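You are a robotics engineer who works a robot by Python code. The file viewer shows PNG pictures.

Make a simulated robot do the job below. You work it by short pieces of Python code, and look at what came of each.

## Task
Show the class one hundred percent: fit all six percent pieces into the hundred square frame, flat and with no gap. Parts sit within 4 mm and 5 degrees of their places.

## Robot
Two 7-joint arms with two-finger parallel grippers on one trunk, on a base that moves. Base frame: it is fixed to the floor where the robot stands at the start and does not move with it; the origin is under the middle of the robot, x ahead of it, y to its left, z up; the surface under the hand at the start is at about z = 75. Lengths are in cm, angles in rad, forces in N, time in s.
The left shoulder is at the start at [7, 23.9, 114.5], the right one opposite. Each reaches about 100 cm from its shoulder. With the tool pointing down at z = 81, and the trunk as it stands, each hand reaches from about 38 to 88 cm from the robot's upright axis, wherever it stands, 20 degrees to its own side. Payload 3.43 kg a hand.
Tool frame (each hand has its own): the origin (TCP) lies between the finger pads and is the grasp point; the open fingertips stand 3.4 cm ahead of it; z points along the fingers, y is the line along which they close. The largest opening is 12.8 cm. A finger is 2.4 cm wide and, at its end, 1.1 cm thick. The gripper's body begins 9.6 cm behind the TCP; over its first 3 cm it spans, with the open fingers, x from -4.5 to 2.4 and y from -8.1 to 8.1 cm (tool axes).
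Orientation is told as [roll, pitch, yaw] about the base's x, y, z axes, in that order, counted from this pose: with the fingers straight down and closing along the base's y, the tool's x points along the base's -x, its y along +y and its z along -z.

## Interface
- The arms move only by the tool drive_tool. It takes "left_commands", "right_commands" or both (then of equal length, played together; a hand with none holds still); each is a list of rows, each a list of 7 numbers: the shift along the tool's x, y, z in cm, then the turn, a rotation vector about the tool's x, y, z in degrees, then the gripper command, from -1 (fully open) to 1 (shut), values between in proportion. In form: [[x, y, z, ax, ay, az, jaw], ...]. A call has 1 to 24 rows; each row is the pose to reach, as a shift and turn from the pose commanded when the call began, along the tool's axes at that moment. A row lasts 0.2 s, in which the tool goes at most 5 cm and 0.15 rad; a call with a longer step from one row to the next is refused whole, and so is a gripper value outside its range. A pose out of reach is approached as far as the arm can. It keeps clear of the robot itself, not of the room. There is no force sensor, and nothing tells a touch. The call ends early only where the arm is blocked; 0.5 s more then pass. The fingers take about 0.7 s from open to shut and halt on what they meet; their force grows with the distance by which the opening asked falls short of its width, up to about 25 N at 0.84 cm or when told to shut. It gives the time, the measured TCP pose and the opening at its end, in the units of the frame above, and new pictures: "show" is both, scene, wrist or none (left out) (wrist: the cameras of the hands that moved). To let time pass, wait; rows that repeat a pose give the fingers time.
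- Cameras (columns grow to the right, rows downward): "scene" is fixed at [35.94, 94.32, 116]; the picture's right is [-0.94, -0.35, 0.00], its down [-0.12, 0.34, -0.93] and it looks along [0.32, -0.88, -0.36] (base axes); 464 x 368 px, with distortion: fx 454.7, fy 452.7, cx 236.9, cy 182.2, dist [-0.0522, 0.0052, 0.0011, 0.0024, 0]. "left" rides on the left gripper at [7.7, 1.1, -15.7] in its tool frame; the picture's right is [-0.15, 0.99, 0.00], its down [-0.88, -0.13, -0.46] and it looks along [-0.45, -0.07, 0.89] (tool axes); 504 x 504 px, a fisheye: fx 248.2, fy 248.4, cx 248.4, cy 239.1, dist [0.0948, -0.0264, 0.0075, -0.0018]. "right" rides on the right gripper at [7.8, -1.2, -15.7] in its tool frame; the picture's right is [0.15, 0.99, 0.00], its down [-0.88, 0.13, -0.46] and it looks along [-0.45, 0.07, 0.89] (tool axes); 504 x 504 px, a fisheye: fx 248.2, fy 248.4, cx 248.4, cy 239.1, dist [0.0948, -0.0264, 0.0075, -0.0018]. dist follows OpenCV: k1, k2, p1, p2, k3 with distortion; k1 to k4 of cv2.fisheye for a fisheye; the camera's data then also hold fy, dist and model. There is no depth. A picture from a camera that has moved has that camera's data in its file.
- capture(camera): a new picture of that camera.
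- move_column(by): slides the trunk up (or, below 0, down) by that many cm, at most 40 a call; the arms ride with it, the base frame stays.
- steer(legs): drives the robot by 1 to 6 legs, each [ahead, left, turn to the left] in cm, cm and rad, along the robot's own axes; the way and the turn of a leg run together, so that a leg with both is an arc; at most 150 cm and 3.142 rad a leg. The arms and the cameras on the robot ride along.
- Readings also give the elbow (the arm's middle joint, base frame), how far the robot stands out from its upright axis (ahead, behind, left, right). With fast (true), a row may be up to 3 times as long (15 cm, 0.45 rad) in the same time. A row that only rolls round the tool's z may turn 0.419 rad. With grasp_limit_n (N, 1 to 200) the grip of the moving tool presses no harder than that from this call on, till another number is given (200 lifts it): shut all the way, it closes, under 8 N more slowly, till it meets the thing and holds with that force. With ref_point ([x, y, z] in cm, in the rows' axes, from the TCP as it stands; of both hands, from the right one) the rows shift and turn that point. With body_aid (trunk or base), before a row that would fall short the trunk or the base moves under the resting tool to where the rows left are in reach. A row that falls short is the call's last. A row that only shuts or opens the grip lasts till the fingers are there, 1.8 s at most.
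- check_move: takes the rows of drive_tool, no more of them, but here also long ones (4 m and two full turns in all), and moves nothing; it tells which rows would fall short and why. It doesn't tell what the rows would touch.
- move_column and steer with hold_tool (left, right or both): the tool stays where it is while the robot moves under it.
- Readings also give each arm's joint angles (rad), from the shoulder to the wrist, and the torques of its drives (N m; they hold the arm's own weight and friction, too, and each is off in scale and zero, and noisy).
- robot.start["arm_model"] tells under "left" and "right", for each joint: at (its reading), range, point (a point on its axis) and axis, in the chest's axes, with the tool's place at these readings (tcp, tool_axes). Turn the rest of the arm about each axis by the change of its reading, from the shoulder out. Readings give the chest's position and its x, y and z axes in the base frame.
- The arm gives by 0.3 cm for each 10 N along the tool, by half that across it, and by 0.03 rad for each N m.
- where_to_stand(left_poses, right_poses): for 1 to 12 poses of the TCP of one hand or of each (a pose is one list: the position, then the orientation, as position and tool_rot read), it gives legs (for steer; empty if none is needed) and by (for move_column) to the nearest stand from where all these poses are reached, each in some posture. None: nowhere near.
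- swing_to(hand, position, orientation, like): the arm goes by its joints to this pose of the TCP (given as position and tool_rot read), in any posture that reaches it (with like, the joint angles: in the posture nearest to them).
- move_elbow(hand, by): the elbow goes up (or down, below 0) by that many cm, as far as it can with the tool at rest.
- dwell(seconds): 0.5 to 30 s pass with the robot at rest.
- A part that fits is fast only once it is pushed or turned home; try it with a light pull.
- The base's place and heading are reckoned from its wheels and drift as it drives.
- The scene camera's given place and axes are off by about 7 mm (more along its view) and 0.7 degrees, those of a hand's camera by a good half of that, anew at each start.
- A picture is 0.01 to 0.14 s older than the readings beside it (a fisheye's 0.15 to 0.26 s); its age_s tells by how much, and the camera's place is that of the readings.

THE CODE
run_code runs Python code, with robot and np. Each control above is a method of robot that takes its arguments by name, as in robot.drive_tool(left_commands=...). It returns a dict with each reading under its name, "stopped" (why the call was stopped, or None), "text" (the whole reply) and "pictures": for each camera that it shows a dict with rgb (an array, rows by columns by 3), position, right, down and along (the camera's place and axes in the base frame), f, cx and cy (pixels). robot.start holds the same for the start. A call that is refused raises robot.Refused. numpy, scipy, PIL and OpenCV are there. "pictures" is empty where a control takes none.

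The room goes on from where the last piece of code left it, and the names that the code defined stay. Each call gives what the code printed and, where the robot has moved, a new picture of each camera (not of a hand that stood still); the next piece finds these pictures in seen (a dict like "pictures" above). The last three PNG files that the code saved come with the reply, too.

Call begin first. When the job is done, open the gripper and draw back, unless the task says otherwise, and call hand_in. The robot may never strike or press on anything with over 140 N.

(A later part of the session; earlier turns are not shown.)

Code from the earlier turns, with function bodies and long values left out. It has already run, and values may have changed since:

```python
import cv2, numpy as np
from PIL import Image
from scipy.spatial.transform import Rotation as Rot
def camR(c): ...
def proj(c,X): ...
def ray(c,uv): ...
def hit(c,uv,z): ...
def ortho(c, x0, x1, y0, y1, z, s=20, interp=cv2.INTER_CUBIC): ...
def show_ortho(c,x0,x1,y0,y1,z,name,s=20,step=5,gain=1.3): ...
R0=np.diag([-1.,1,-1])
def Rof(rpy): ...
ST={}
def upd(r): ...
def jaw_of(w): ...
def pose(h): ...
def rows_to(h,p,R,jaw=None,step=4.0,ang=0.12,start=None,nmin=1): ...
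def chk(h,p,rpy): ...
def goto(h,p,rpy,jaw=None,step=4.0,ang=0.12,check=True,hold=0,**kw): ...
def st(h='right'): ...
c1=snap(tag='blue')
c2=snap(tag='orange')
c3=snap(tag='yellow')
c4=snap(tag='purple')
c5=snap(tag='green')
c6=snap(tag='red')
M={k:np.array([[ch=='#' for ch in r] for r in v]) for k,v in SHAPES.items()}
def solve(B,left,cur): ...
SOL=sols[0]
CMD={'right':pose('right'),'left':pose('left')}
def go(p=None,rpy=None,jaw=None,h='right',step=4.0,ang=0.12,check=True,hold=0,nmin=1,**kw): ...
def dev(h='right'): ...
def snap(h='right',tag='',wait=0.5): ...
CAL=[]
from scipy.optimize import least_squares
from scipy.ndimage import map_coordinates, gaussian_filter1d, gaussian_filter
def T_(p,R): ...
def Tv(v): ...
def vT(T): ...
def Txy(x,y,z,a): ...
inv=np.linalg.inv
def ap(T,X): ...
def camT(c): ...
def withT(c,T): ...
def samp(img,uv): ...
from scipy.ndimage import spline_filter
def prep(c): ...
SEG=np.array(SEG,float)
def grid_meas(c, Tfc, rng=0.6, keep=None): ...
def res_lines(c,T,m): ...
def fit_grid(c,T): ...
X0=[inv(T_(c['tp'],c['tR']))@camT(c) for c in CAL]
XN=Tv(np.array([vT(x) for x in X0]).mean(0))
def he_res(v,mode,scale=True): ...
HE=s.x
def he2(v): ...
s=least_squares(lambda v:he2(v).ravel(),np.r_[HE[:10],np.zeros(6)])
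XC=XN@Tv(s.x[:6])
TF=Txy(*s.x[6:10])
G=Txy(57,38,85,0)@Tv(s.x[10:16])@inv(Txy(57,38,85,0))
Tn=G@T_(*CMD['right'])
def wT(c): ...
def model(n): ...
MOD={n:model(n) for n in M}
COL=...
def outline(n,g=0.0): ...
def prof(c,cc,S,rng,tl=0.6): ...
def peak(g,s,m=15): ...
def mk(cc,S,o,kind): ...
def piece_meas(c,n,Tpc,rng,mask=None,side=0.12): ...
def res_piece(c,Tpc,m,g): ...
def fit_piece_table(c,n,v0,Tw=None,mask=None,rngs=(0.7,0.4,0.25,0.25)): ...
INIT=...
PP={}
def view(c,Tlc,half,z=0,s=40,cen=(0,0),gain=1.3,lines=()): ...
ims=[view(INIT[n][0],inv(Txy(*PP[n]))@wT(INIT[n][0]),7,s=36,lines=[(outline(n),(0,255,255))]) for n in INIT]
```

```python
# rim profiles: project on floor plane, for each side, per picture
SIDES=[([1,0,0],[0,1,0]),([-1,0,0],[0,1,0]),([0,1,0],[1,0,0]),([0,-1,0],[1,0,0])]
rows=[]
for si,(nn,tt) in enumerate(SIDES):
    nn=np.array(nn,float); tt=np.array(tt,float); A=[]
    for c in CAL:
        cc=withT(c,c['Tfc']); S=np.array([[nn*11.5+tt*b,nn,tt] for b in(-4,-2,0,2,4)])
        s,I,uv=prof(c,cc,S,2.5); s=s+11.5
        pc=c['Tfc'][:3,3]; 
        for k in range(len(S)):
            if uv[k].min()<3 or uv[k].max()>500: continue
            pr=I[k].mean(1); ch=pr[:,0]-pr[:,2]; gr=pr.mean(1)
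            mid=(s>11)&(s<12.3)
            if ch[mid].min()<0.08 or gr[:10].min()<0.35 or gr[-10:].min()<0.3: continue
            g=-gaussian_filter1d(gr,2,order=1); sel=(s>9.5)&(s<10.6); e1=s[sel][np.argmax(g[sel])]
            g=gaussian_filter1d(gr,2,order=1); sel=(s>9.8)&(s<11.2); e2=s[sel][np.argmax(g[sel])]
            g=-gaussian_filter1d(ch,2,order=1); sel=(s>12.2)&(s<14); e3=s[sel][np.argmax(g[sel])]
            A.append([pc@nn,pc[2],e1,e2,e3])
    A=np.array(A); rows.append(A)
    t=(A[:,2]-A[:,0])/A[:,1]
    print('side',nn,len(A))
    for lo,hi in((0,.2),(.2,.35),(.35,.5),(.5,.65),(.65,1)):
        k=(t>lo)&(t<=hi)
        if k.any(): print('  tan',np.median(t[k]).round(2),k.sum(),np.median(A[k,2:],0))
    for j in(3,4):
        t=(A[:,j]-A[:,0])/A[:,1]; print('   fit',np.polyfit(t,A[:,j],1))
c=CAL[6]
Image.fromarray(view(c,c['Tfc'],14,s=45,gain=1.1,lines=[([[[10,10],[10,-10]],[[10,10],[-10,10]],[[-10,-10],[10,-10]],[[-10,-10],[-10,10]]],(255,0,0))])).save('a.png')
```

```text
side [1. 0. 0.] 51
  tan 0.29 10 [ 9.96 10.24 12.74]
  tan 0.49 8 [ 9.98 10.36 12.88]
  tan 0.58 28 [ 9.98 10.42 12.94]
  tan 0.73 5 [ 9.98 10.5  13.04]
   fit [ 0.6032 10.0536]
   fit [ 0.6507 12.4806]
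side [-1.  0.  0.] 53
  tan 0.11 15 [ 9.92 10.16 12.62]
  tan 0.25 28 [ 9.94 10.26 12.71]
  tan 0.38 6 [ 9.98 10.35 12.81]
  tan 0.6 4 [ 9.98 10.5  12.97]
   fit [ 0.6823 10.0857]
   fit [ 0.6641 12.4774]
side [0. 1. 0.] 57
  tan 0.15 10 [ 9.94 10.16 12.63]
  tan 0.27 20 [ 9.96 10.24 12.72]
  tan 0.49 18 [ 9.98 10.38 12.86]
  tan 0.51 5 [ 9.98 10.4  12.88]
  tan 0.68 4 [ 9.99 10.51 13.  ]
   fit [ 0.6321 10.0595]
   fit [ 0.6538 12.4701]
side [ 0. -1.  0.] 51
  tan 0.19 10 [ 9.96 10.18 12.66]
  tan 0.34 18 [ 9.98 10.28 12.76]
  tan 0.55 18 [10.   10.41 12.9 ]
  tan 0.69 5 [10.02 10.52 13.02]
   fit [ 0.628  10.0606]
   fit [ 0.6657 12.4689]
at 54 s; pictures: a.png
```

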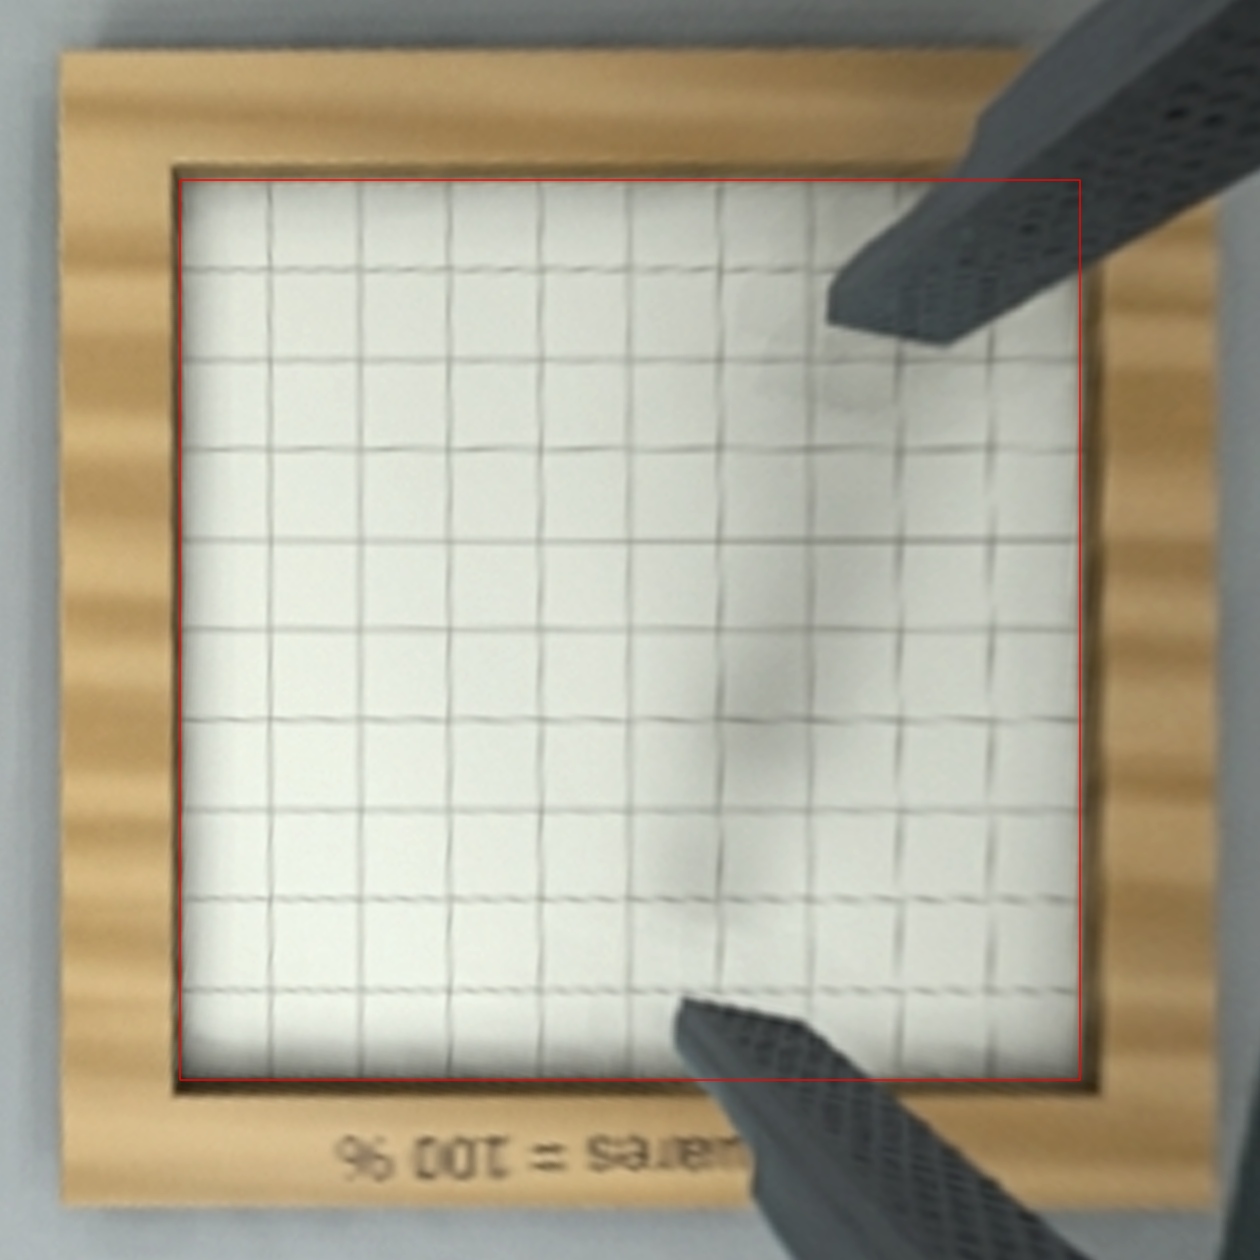

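```python
def crop(c,X,half=28,k=9,gain=1.4):
    u=proj(c,np.array(X)); x0,y0=int(round(u[0]))-half,int(round(u[1]))-half
    im=np.pad(c['rgb'],((200,200),(200,200),(0,0)))[y0+200:y0+200+2*half,x0+200:x0+200+2*half]
    im=cv2.resize(im,None,fx=k,fy=k,interpolation=cv2.INTER_CUBIC); im=np.clip(im*gain,0,255).astype(np.uint8)
    return im,(lambda uv:((uv-[x0,y0]+.5)*k-.5))
def draw(im,f,c,X,col):
    p=np.round(f(proj(c,np.array(X)))*16).astype(np.int32); cv2.polylines(im,[p],False,col,1,cv2.LINE_AA,4)
KN={}
for n,(c,_) in INIT.items():
    Tpc=inv(Txy(*PP[n]))@wT(c); im=ortho(withT(c,Tpc),-4,4,-4,4,1.8,40).astype(float)
    # knob top: wood colour
    r,g,b=im[...,0],im[...,1],im[...,2]
    m=(g/r>0.68)&(g/r<0.9)&(b/r>0.4)&(b/r<0.72)&(r>85)
    m=cv2.morphologyEx(m.astype(np.uint8),cv2.MORPH_OPEN,cv2.getStructuringElement(cv2.MORPH_ELLIPSE,(25,25)))
    yy,xx=np.nonzero(m); KN[n]=np.array([4-(yy.mean()+.5)/40,4-(xx.mean()+.5)/40])
    print(n,KN[n],'dia',2*np.sqrt(m.sum()/np.pi)/40,'centroid',MOD[n][2])
ims=[]; a=np.linspace(0,2*np.pi,40)
for n,c in(('blue',c5),('blue',c2),('yellow',c6),('yellow',c2),('purple',c5),('orange',c3)):
    v,m,e=fit_piece_table(c,n,PP[n]); print(n,v,len(m),e)
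    cc=withT(c,inv(Txy(*v[:4]))@wT(c)); im,f=crop(cc,[*KN[n],0.9],half=28)
    for z in(0,1.8): draw(im,f,cc,np.c_[KN[n][0]+.7*np.cos(a),KN[n][1]+.7*np.sin(a),0*a+z],(0,255,255))
    for sg in outline(n,0.05): draw(im,f,cc,sg,(255,255,255)); draw(im,f,cc,sg-[0,0,0.6],(255,0,255))
    ims.append(im)
Image.fromarray(np.vstack([np.hstack(ims[:3]),np.hstack(ims[3:])])).save('a.png')
```

```text
blue [-0.457  -0.1965] dia 1.2057696318718862 centroid [0.3 0.  0. ]
orange [-0.6744 -0.8194] dia 1.4311967431463408 centroid [-0.5 -0.5  0. ]
yellow [ 0.8659 -1.4008] dia 1.340766602441662 centroid [ 0.5333 -0.7333  0.    ]
purple [-0.1223  0.4112] dia 1.2896391570165302 centroid [ 0.  -0.4  0. ]
green [-0.4779 -0.4069] dia 1.238007310953757 centroid [-0.5556 -0.6667  0.    ]
red [-1.1432 -1.0152] dia 1.3519964945999001 centroid [-1.3333 -1.3333  0.    ]
blue [59.8243 -1.8517 76.0372 -0.2195  0.0612] 37 0.05440153432649274
blue [59.6366 -1.8816 75.8314 -0.2145  0.0546] 24 0.1421483986147448
yellow [78.8501 -6.8563 75.3855 -0.1349  0.0406] 28 0.06950216624825306
yellow [78.7741 -7.0627 75.5372 -0.1392  0.1132] 24 0.13554352678874793
purple [ 68.9718 -25.2986  75.9581  -0.4006   0.1124] 13 0.0765660243655164
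orange [73.9658 12.6587 75.8942 -0.7133  0.1174] 21 0.03512096614531572
at 54 s; pictures: a.png
```

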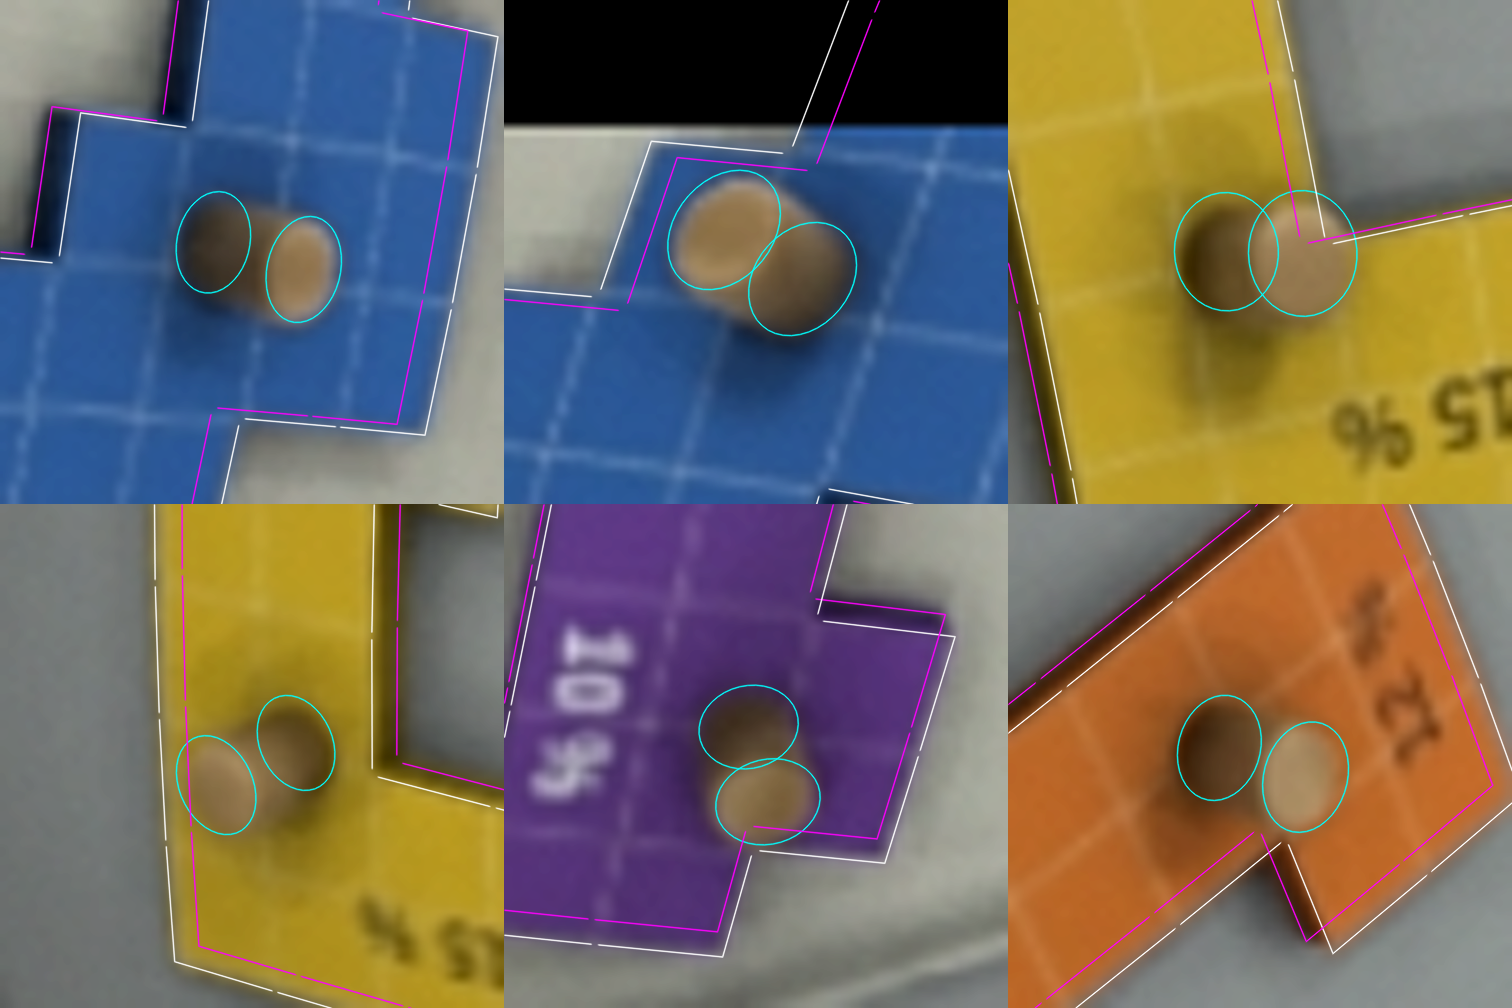

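```python
def resync(gain=1.0,h='right'):
    p,R=pose(h); p0,Rc=CMD[h]; rv=Rot.from_matrix(R@Rc.T).as_rotvec()
    CMD[h]=(p0+gain*(p-p0),Rot.from_rotvec(gain*rv).as_matrix()@Rc)
def knob_w(n,v=None): return ap(Txy(*(PP[n] if v is None else v[:4])),[*KN[n],0])
def fmask(c,w=None,pad=3):
    w=c['w'] if w is None else w; cc=withT(c,XC); m=np.zeros((504,504),np.uint8)
    for sg in(1,-1):
        for z0,z1,t0,t1,hx in((3.45,-1,1.15,1.7,1.25),(0.8,-9.6,1.9,2.4,1.5)):
            Pn=[[x,sg*(w/2+y*(t0+(t1-t0)*k)),z0+(z1-z0)*k] for x in(-hx,hx) for y in(-0.05,1) for k in np.linspace(0,1,6)]
            cv2.fillConvexPoly(m,cv2.convexHull(np.round(proj(cc,np.array(Pn))).astype(np.int32)),1)
    cv2.fillPoly(m,[np.array([[0,270],[75,278],[200,300],[330,314],[430,314],[504,310],[504,504],[0,504]])],1)
    return cv2.dilate(m,np.ones((2*pad+1,2*pad+1),np.uint8))>0
def big(c,mask=None,box=(120,60,400,340),k=4,lines=(),gain=1.3):
    x0,y0,x1,y1=box; im=cv2.resize(c['rgb'][y0:y1,x0:x1],None,fx=k,fy=k,interpolation=cv2.INTER_CUBIC); im=np.clip(im*gain,0,255).astype(np.uint8)
    f=lambda uv:((uv-[x0,y0]+.5)*k-.5)
    if mask is not None:
        cs,_=cv2.findContours(mask.astype(np.uint8),cv2.RETR_LIST,cv2.CHAIN_APPROX_NONE)
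        for q in cs: cv2.polylines(im,[f(q[:,0]).astype(np.int32)],True,(255,0,255),1)
    for T,segs,col in lines:
        for sg in segs: draw(im,f,withT(c,T),np.linspace(sg[0],sg[1],6),col)
    return im
go([62,20,96],[0,0,0],jaw=jaw_of(4.0)); print(dev())
z0=ST['chest position'][2]
r=upd(robot.move_column(by=-8)); print(ST['chest position'],z0)
CMD['right']=(CMD['right'][0]+[0,0,-8],CMD['right'][1]); print(dev()); CMD['left']=pose('left')
k=knob_w('red'); print(k)
go([k[0],k[1],86],[0,0,-0.65]); print(dev()); st()
go([k[0],k[1],82.5]); c=snap(tag='red hover'); print(dev()); st()
mask=fmask(c); v,m,e=fit_piece_table(c,'red',PP['red'],mask=mask); print(v,len(m),e,knob_w('red',v))
Image.fromarray(big(c,mask,lines=[(inv(Txy(*v[:4]))@wT(c),outline('red'),(0,255,255))])).save('a.png')
```

```text
(array([-0.24, -0.22, -0.06]), array([ 0.001,  0.004, -0.001]))
[4.55, 24.23, 105.57] 113.49
(array([-0.26, -0.34,  0.03]), array([-0.001,  0.004, -0.001]))
[ 84.0554 -25.4944  75.3473]
Traceback (most recent call last):
  File "code16", line 28, in <module>
    go([k[0],k[1],86],[0,0,-0.65]); print(dev()); st()
    ~~^^^^^^^^^^^^^^^^^^^^^^^^^^^^
  File "code10", line 19, in go
    raise RuntimeError('NOT MOVED: '+c['text'])
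RuntimeError: NOT MOVED: right hand would fall short: row 13 (row 13: the arm is stretched; short by 0.7 cm and 0.0 rad; no clear posture reaches the last pose from here; it does with the base 10.0 cm ahead and 0.0 to the left; it does with the tool turned by [0.07, -0.524, 0.0] rad about the base axes; with body_aid the robot looks for a place from which the rows are in reach)
at 58 s; pictures: scene, right, left
```

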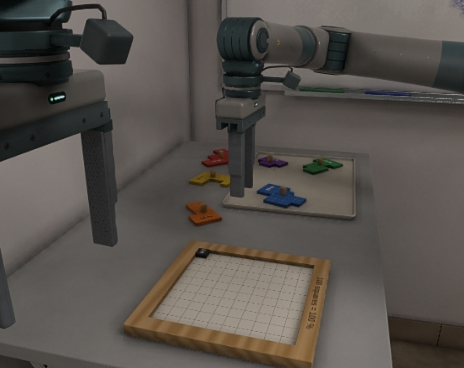

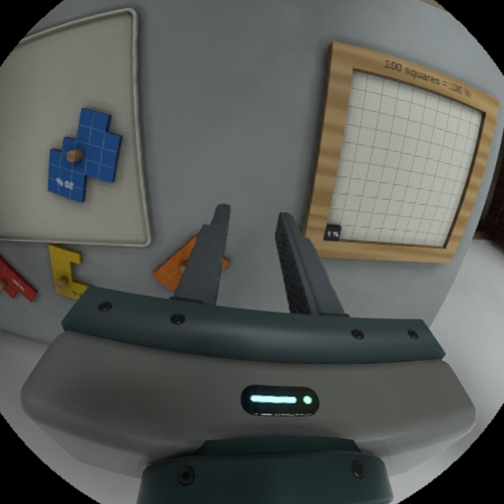

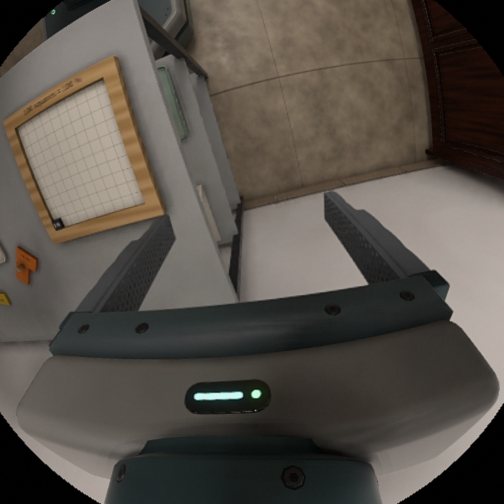

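```python
r=upd(robot.steer(legs=[[0.5,-7,0]])); print(ST['robot x, y, heading'])
upd(robot.dwell(seconds=1.0)); CMD['left']=pose('left'); CMD['right']=pose('right')
go([58,76,102],[0,0,0],h='left'); st('left'); print(dev()); resync(0.5)
go([k[0],k[1],86],[0,0,-0.65]); print(dev()); st(); resync(0.5)
go([k[0],k[1],82.5],[0,0,-0.65]); c=snap(tag='red hover'); print(dev()); st()
mask=fmask(c); v,m,e=fit_piece_table(c,'red',PP['red'],mask=mask); print(v,len(m),e,knob_w('red',v))
Image.fromarray(big(c,mask,lines=[(inv(Txy(*v[:4]))@wT(c),outline('red'),(0,255,255))])).save('a.png')
```

```text
[4.26, 17.23, -0.006]
left [57.77, 75.74, 102.07] [0.002, 0.002, 0.0] w 12.81 q [2.477, 1.194, -2.257, 1.499, 1.852, -1.766, 0.229] elb [24.63, 79.94, 118.63] chest [4.89, 17.2, 105.56]
(array([-0.01,  0.  ,  0.  ]), array([0., 0., 0.]))
(array([ 0.21,  0.11, -0.42]), array([ 0.0032, -0.0024, -0.003 ]))
right [84.27, -25.38, 85.58] [0.004, 0.0, -0.653] w 3.95 q [1.606, 0.525, -1.494, 0.632, -1.627, 1.644, -2.386] elb [49.92, -25.66, 107.08] chest [4.94, 17.15, 105.46]
(array([ 0.09,  0.03, -0.15]), array([-0.0004,  0.0028,  0.003 ]))
right [84.15, -25.46, 82.35] [-0.002, 0.002, -0.647] w 3.95 q [1.56, 0.529, -1.497, 0.639, -1.63, 1.602, -2.391] elb [50.16, -25.94, 105.12] chest [4.94, 17.15, 105.46]
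[ 85.5024 -25.3738  75.3942  -0.6945   0.0309] 23 0.07578912848603625 [ 83.9743 -25.4221  75.3942]
at 68 s; pictures: scene, right, left, a.png
```

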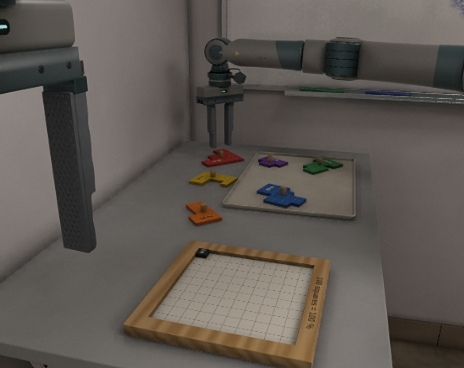

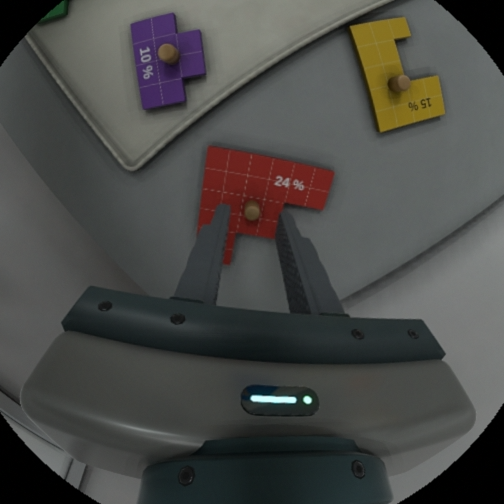

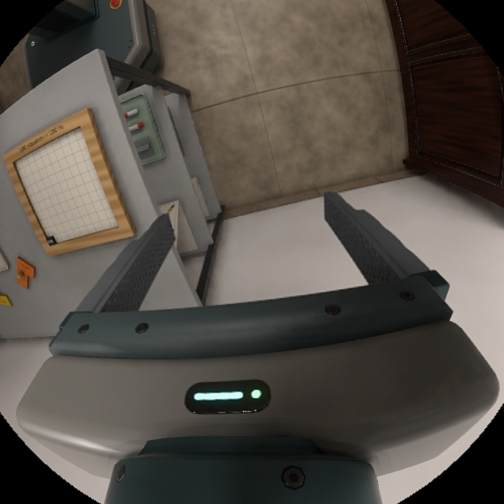

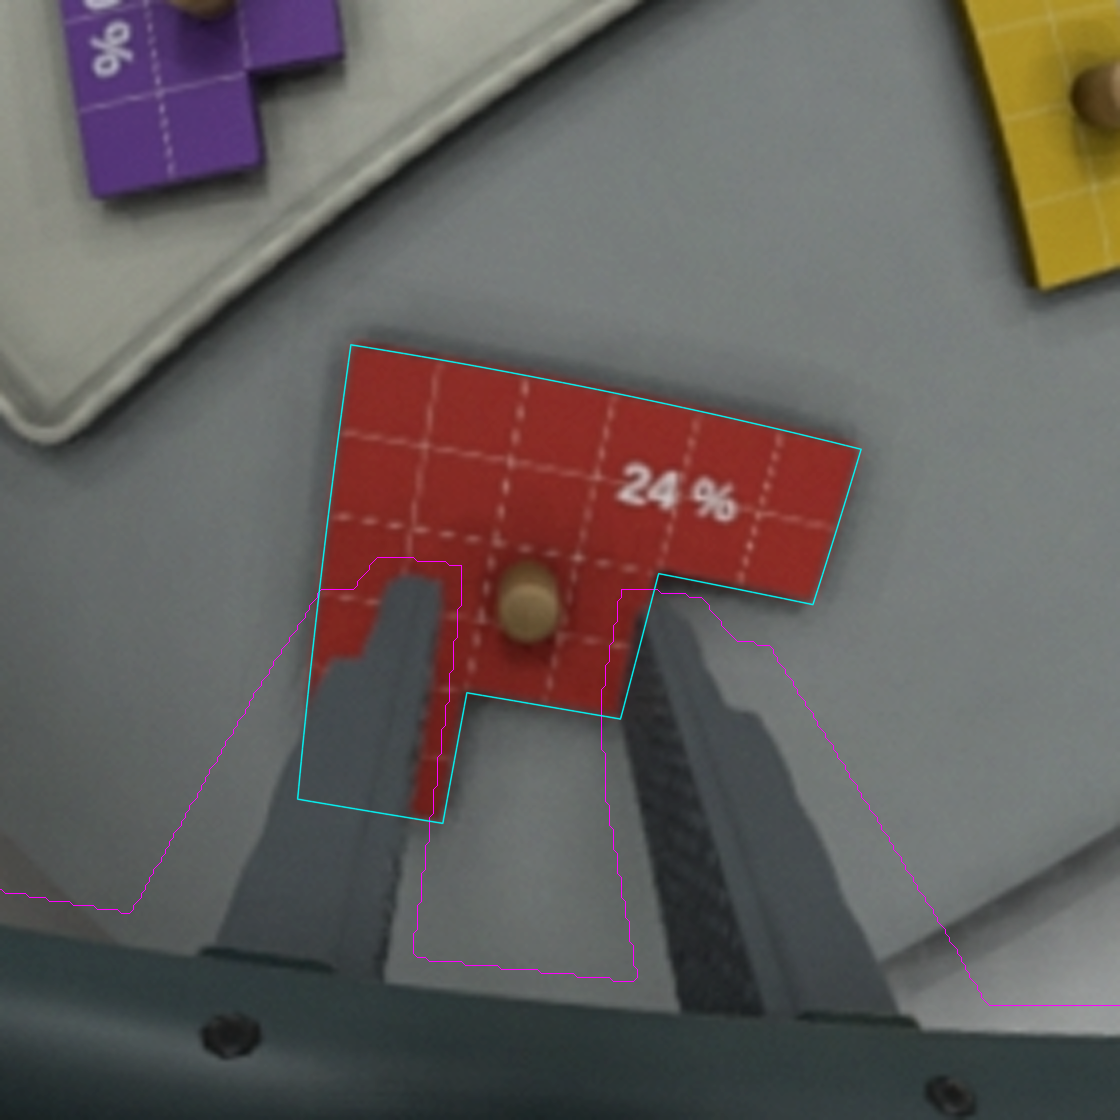

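```python
print(proj(withT(c,XC),np.array([[1.2,-1.975,3.4],[1.2,1.975,3.4]])))
def fmask(c,w=None,pad=2):
    w=c['w'] if w is None else w; cc=withT(c,XC); m=np.zeros((504,504),np.uint8)
    for sg in(1,-1):
        for z0,z1,t0,t1,hx in((3.45,-1,1.1,1.3,1.25),(0.0,-9.6,1.7,2.0,1.35)):
            Pn=[[x,sg*(w/2+y*(t0+(t1-t0)*k)),z0+(z1-z0)*k] for x in(-hx,hx) for y in(-0.05,1) for k in np.linspace(0,1,6)]
            cv2.fillConvexPoly(m,cv2.convexHull(np.round(proj(cc,np.array(Pn))).astype(np.int32)),1)
    cv2.fillPoly(m,[np.array([[0,270],[75,278],[200,300],[330,314],[430,314],[504,310],[504,504],[0,504]])],1)
    return cv2.dilate(m,np.ones((2*pad+1,2*pad+1),np.uint8))>0
def knob_in_tool(c,n,v): return ap(inv(T_(c['tp'],c['tR'])),knob_w(n,v))
def rel(d,dyaw=0,**kw):
    p,R=CMD['right']; return go(p+np.array(d,float),Rot.from_euler('z',dyaw).as_matrix()@R,**kw)
kw_=knob_w('red',v); d=kw_+[0,0,3.9]-c['tp']; print(d)
rel(d,step=1.0); c=snap(tag='red down'); st(); print(dev())
mask=fmask(c); v,m,e=fit_piece_table(c,'red',v[:4],mask=mask,rngs=(0.4,0.25,0.25)); print(v,len(m),e,knob_in_tool(c,'red',v))
Image.fromarray(big(c,mask,lines=[(inv(Txy(*v[:4]))@wT(c),outline('red'),(0,255,255))])).save('a.png')
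sc=snap('scene',wait=0); Image.fromarray(big(sc,box=(180,110,280,190),k=9)).save('b.png')
```

```text
[[230.9108 204.8788]
 [278.6847 211.2834]]
[-0.1757  0.0379 -3.0558]
right [83.91, -25.57, 79.51] [-0.002, 0.002, -0.647] w 3.95 q [1.52, 0.541, -1.497, 0.665, -1.634, 1.564, -2.377] elb [49.65, -26.33, 104.09] chest [4.94, 17.15, 105.46]
(array([ 0.03, -0.11,  0.07]), array([-0.0004,  0.0028,  0.003 ]))
[ 85.5419 -25.5177  75.4941  -0.6961   0.0692] 21 0.07217770671802494 [-0.0869  0.0756  4.0156]
at 70 s; pictures: scene, right, a.png, b.png
```

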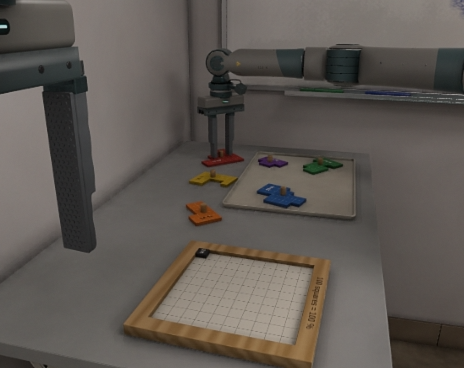

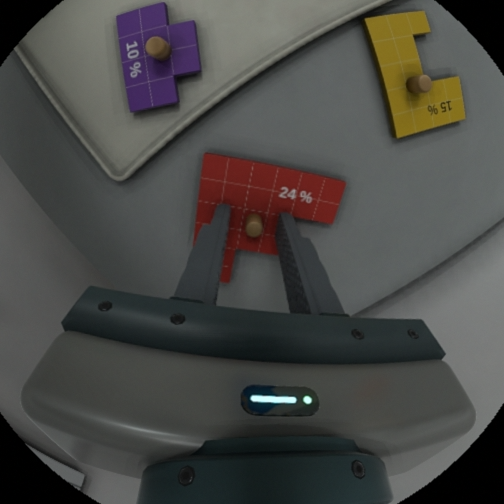

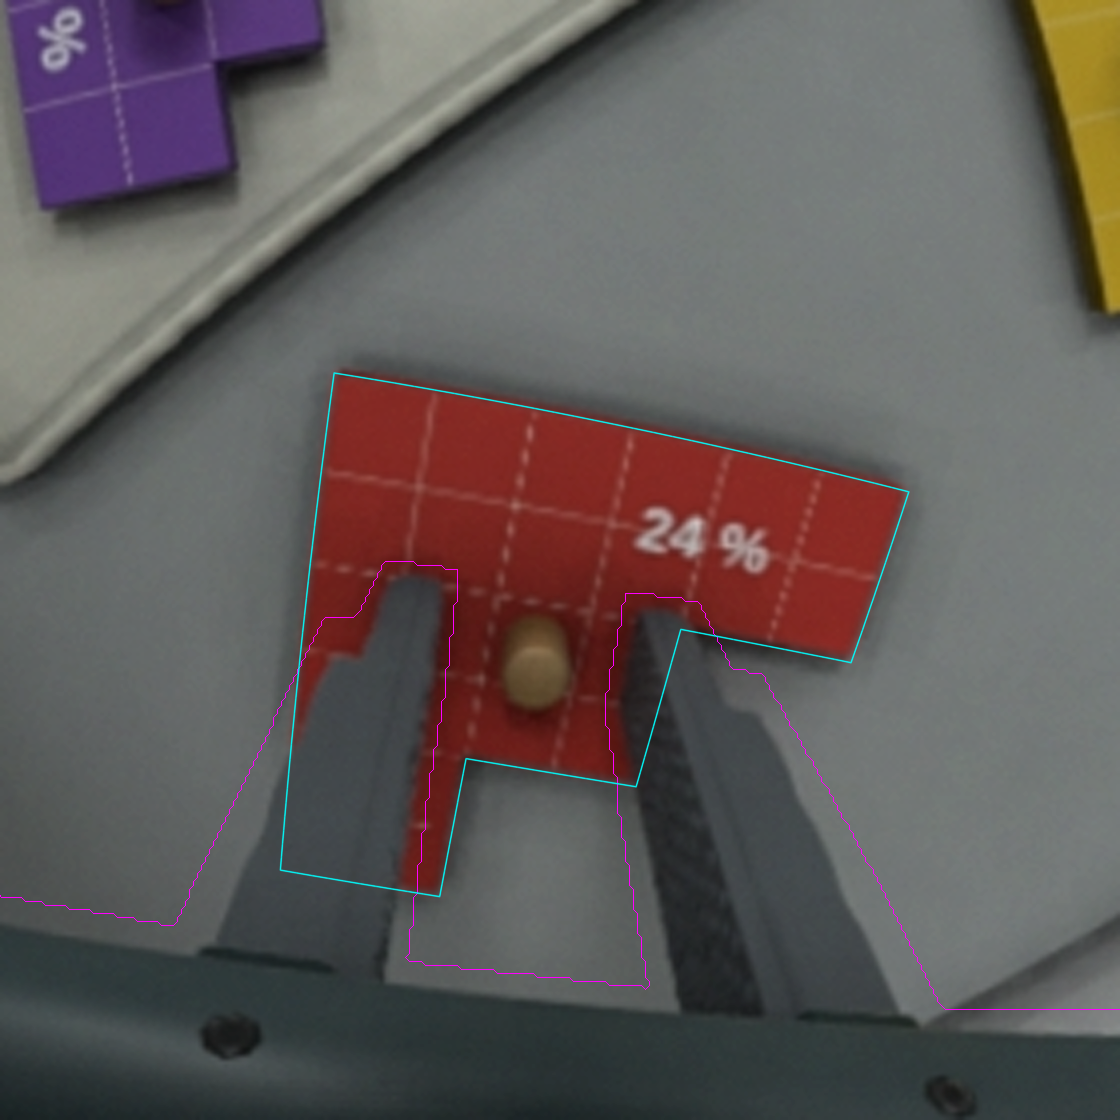

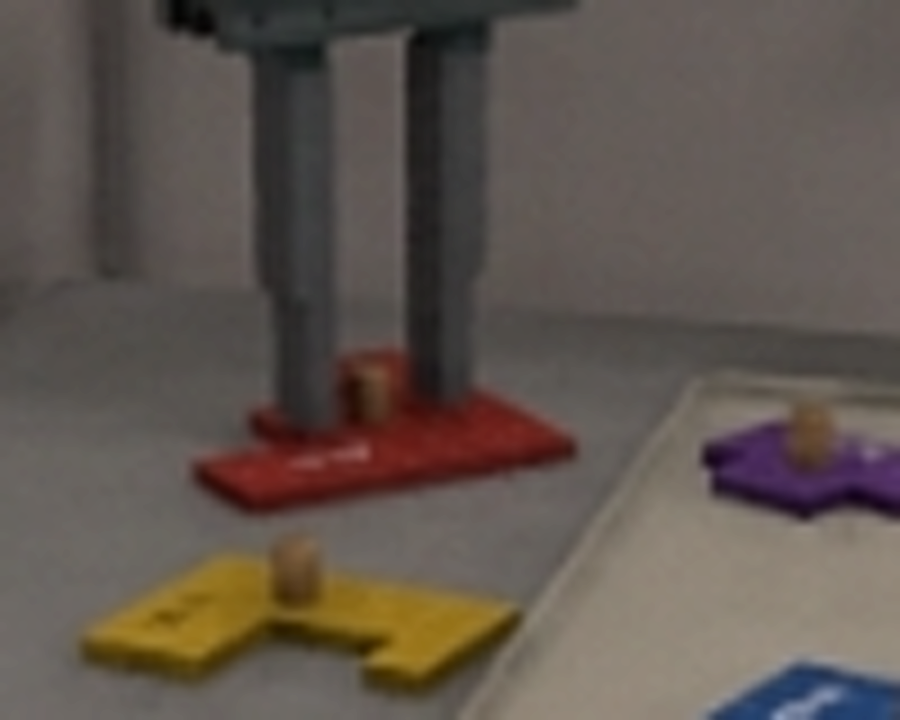

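```python
def fit_hand(c,n,Ttp,tilt_sd=0.02,z_sd=0.3,rngs=(0.5,0.3,0.25),g=0.05):
    # Ttp: the piece in tool coords; turns about the knob
    mask=fmask(c); K=T_([*KN[n],0],np.eye(3)); v=np.zeros(6)
    Tf=lambda v:Ttp@K@Tv(v)@inv(K)
    for rng in rngs:
        m=piece_meas(c,n,inv(Tf(v))@XC,rng,mask)
        s=least_squares(lambda v:np.r_[res_piece(c,inv(Tf(v))@XC,m,g),0.15*v[2]/z_sd,0.15*v[3:5]/tilt_sd],v,loss='cauchy',f_scale=0.25); v=s.x
    sd=np.sqrt(np.diag(inv(s.jac.T@s.jac)))*0.15
    return Tf(v),v,len(m),np.median(np.abs(s.fun[:-3])),sd
def tool(c): return T_(c['tp'],c['tR'])
H=inv(tool(c))@Txy(*v[:4])
rel([0,0,-0.1]); go(jaw=1.0,hold=3,grasp_limit_n=15); c=snap(tag='red grip'); st()
H1,dv,nm,e,sd=fit_hand(c,'red',H); print(dv,nm,e,sd)
rel([0,0,5],step=1.5); c=snap(tag='red lift'); st()
H2,dv,nm,e,sd=fit_hand(c,'red',H1); print(dv,nm,e,sd); print(H2)
Image.fromarray(big(c,fmask(c),lines=[(inv(H2)@XC,outline('red'),(0,255,255))])).save('a.png')
```

```text
right [83.81, -25.42, 79.29] [-0.005, 0.002, -0.645] w 1.26 q [1.518, 0.539, -1.499, 0.665, -1.634, 1.564, -2.375] elb [49.82, -26.34, 104.0] chest [4.95, 17.15, 105.46]
[ 0.0526 -0.0639  0.1275 -0.0117  0.0151 -0.0049] 24 0.056183165997348565 [0.011  0.0052 0.018  0.0051 0.0061 0.0012]
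right [83.86, -25.42, 84.47] [-0.004, 0.0, -0.647] w 1.26 q [1.587, 0.541, -1.496, 0.674, -1.628, 1.634, -2.37] elb [49.88, -26.4, 106.46] chest [4.94, 17.15, 105.46]
[ 0.0053  0.002  -0.0087 -0.0008 -0.0009 -0.0004] 24 0.06505982751349783 [0.0104 0.0051 0.0175 0.005  0.0059 0.0012]
[[-0.9984 -0.0543 -0.0128 -1.3379]
 [-0.0544  0.9985  0.0097  0.962 ]
 [ 0.0122  0.0104 -0.9999  3.9215]
 [ 0.      0.      0.      1.    ]]
at 74 s; pictures: scene, right, a.png
```

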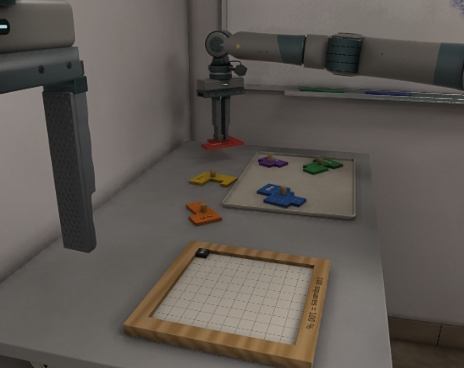

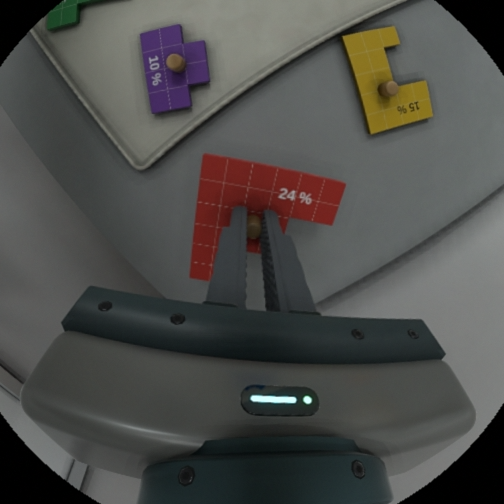

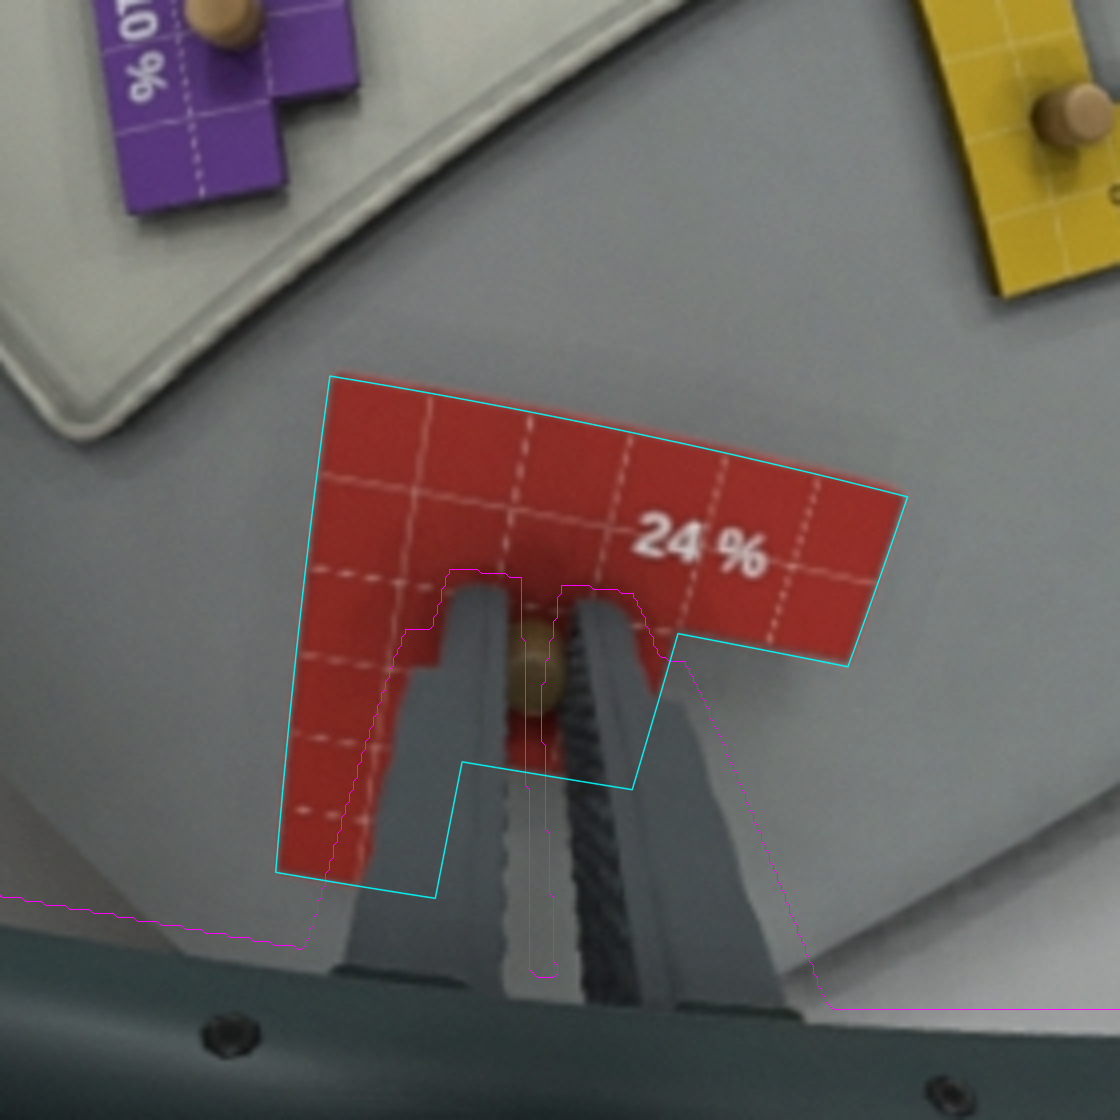

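```python
def target(n):
    k,r,c=SOL[n]; h,w=np.rot90(M[n],k).shape
    return Txy(10-2*(r+h/2),10-2*(c+w/2),0.6,k*np.pi/2)
RIM=np.array([[np.array(nn)*12.475+np.array(tt)*b+[0,0,0.65],nn,tt] for nn,tt in SIDES for b in np.arange(-11,11.1,2)],float)
def pmask(c,n,Tpc,pad=3):
    m=np.zeros((504,504),np.uint8); cc=withT(c,Tpc); h,w=M[n].shape
    for r,q in np.argwhere(M[n]):
        x,y=(h/2-r-.5)*2,(w/2-q-.5)*2
        Pn=[[x+a,y+b,z] for a in(-1,1) for b in(-1,1) for z in(0,-0.6)]
        cv2.fillConvexPoly(m,cv2.convexHull(np.round(proj(cc,np.array(Pn))).astype(np.int32)),1)
    return cv2.dilate(m,np.ones((2*pad+1,2*pad+1),np.uint8))>0
def inmask(mask,uv):
    if uv.min()<3 or uv.max()>500 or np.hypot(uv[...,0]-252,uv[...,1]-252).max()>285: return True
    return mask[uv[...,1].round().astype(int),uv[...,0].round().astype(int)].any()
def rim_meas(c,Tfc,rng,mask):
    cc=withT(c,Tfc); s,I,uv=prof(c,cc,RIM,rng); ch=I[...,0]-I[...,2]; out=[]
    for k in range(len(RIM)):
        if inmask(mask,uv[k]) or (Tfc[:3,3]-RIM[k,0])@RIM[k,1]>0: continue
        if ch[k][:5].min()<0.1 or ch[k][-5:].max()>0.06: continue
        o,a=peak(-gaussian_filter1d(ch[k].mean(1),3,order=1,mode='nearest'),s)
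        if o is not None: out.append(mk(cc,RIM[k],o,1)[:7])
    return np.array(out).reshape(-1,7)
PLACED={}
def fit_frame(c,mask,T0=None,rngs=(0.7,0.35,0.25),usegrid=True):
    F=TF if T0 is None else T0; Tw=wT(c); v=np.zeros(6)
    mask=mask.copy()
    gm=mask.copy()
    for n,Tp in PLACED.items(): gm|=pmask(c,n,inv(Tp)@inv(F)@Tw)
    for rng in rngs:
        T=inv(F@Tv(v))@Tw; m2=rim_meas(c,T,rng,mask); m=m2
        if usegrid:
            uv=proj(withT(c,T),SEG[:,0][:,None]+np.array([[a,b,0] for a in(-.6,0,.6) for b in(-.6,0,.6)]))
            keep=np.array([not inmask(gm,u) for u in uv])
            if keep.any(): m=np.r_[grid_meas(c,T,rng,keep),m2]
        s=least_squares(lambda v:np.r_[res_lines(c,inv(F@Tv(v))@Tw,m),0.15*v[2]/0.15,0.15*v[3:5]/0.003],v,loss='cauchy',f_scale=0.3); v=s.x
    sd=np.sqrt(np.diag(inv(s.jac.T@s.jac)))*0.15
    return F@Tv(v),(len(m)-len(m2),len(m2),round(float(np.median(np.abs(s.fun[:-3]))),3)),sd
def level(T): return Txy(*T[:3,3],np.arctan2(T[1,0],T[0,0]))
import inspect
_pm=piece_meas
def piece_meas(c,n,Tpc,rng,mask=None,side=0.04): return _pm(c,n,Tpc,rng,mask,side)
def knobframe(n): return T_([*KN[n],0],np.eye(3))
def measure(n,tag='',show='a.png',c=None,free=False):
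    global HP,TF
    c=snap(tag=n+' '+tag) if c is None else c
    Hn,dv,nm,e,sd=fit_hand(c,n,HP,tilt_sd=0.03 if free else 0.003,z_sd=0.3 if free else 0.08,rngs=(0.4,0.25,0.25))
    mask=fmask(c)|pmask(c,n,inv(Hn)@XC)
    F,info,sdf=fit_frame(c,mask); TF=level(F)
    Tfp=inv(F)@tool(c)@Hn; tg=target(n)
    err=Tfp[:3,3]-tg[:3,3]; rv=Rot.from_matrix(Tfp[:3,:3]@tg[:3,:3].T).as_rotvec()
    print(f'[{n} {tag}] err(mm)',np.round(err*10,2),'rot(deg)',np.round(np.degrees(rv),2),'| hand dv',np.round(dv[:3]*10,2),np.round(np.degrees(dv[3:]),2),nm,round(e,2),'| frame',info,np.round(vT(F),3))
    c['F']=F; c['Hn']=Hn; c['Tfp']=Tfp; c['err']=err; c['rv']=rv
    if show:
        Tfc=inv(F)@wT(c)
        rim=[[[10.05*a,10.05*b,.65],[10.05*b,-10.05*a,.65]] for a,b in((1,1),(1,-1),(-1,-1),(-1,1))]+[[[12.475*a,12.475*b,.65],[12.475*b,-12.475*a,.65]] for a,b in((1,1),(1,-1),(-1,-1),(-1,1))]
        Image.fromarray(big(c,None,box=(90,20,420,340),k=3,lines=[(inv(Hn)@XC,outline(n,0.05),(0,255,255)),(Tfc,np.array(rim),(255,0,255))],gain=1.15)).save(show)
    return c
def fix(c,n,off=(0,0),z=None,gain=1.0,tilt=False,**kw):
    # move so the piece goes to its place + off (frame axes, cm); z = height above seated
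    F=c['F']; Tw=F@c['Tfp']; dF=np.r_[np.array(off)-c['err'][:2],0 if z is None else z-c['err'][2]]
    d=level(F)[:3,:3]@dF; d[:2]*=gain
    rv=-c['rv']*gain*np.array([tilt,tilt,1.]); Rd=Rot.from_rotvec(level(F)[:3,:3]@rv).as_matrix()
    arm=c['tp']-Tw[:3,3]; p,R=CMD['right']
    return go(p+d+Rd@arm-arm,Rd@R,**kw)
HP,dv,nm,e,sd=fit_hand(c,'red',H,tilt_sd=0.003); print(dv,nm,e,sd)
def tool_for(n,z,off=(0,0)):
    T=TF@T_([off[0],off[1],z],np.eye(3))@target(n)@inv(HP); return T[:3,3],T[:3,:3]
p,R=tool_for('red',3.0); print(p,Rot.from_matrix(R@R0).as_euler('xyz'))
go([74,-12,87],[0,0,-0.4],step=3); print(dev())
go(p+[0,0,3],R,step=3); print(dev()); resync(0.5)
go(p,R,step=2); print(dev()); st()
c=measure('red','hover')
```

```text
[ 0.0676 -0.0643  0.1172 -0.003   0.0016 -0.0045] 24 0.06877909096148627 [0.009  0.0051 0.0177 0.0031 0.0031 0.0011]
[50.6404 33.3818 83.506 ] [0.0009 0.0003 0.1201]
(array([-0.17,  0.11,  0.26]), array([ 0.0039,  0.0016, -0.    ]))
(array([-0.09,  0.1 ,  0.16]), array([ 0.0017,  0.0029, -0.0001]))
(array([-0.04, -0.01,  0.09]), array([ 0.0018,  0.0019, -0.0001]))
right [50.6, 33.37, 83.6] [0.003, 0.002, 0.12] w 1.26 q [1.58, -0.079, -1.524, 1.703, -1.559, 1.611, -1.484] elb [53.81, -0.51, 106.22] chest [5.04, 17.43, 105.28]
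[red hover] err(mm) [-0.07  0.31 30.59] rot(deg) [-0.06  0.16 -0.01] | hand dv [ 0.07  0.03 -0.17] [-0.15  0.08 -0.03] 24 0.07 | frame (39, 18, 0.054) [55.565 38.743 76.006  0.001  0.     0.066]
at 83 s; pictures: scene, right, a.png
```

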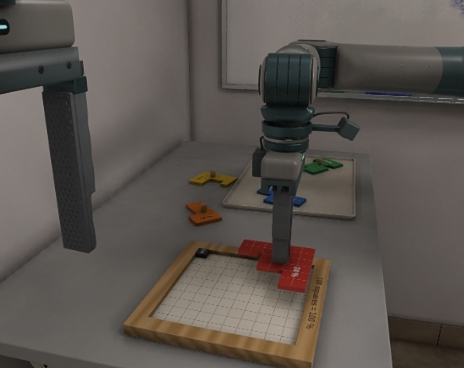

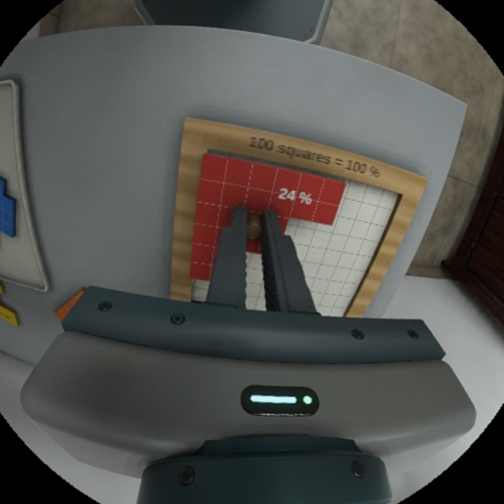

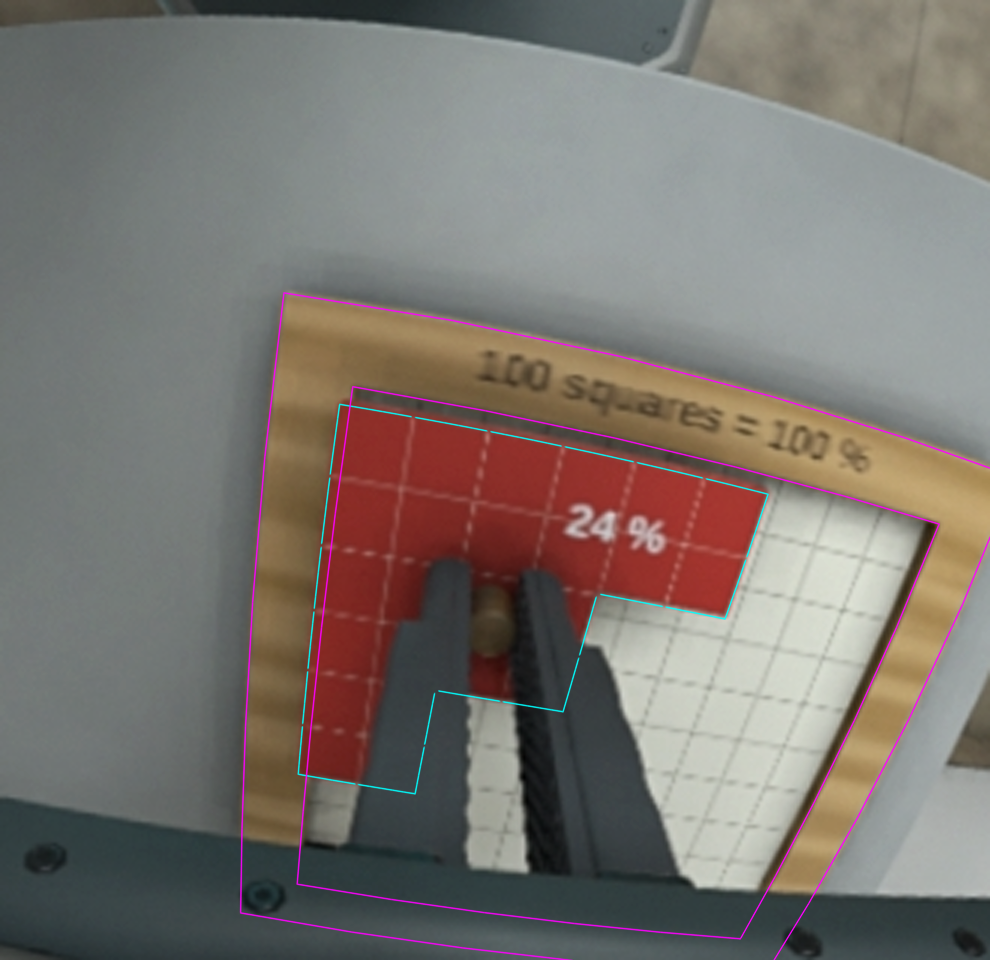

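```python
fix(c,'red',off=(0.12,0.12),z=1.0,step=0.7); c=measure('red','z1.0')
fix(c,'red',off=(0.12,0.12),z=0.25,step=0.25); c=measure('red','z0.25')
```

```text
[red z1.0] err(mm) [ 0.55 -0.32  9.28] rot(deg) [ 0.01  0.22 -0.  ] | hand dv [ 0.04  0.03 -0.11] [-0.14  0.08 -0.03] 24 0.06 | frame (42, 16, 0.051) [55.429 38.835 76.093  0.    -0.001  0.066]
[red z0.25] err(mm) [0.89 1.12 2.87] rot(deg) [0.01 0.22 0.06] | hand dv [ 0.08  0.08 -0.22] [-0.08  0.08  0.01] 24 0.06 | frame (38, 15, 0.049) [55.538 38.786 76.058  0.001 -0.001  0.066]
at 86 s; pictures: scene, right, a.png
```

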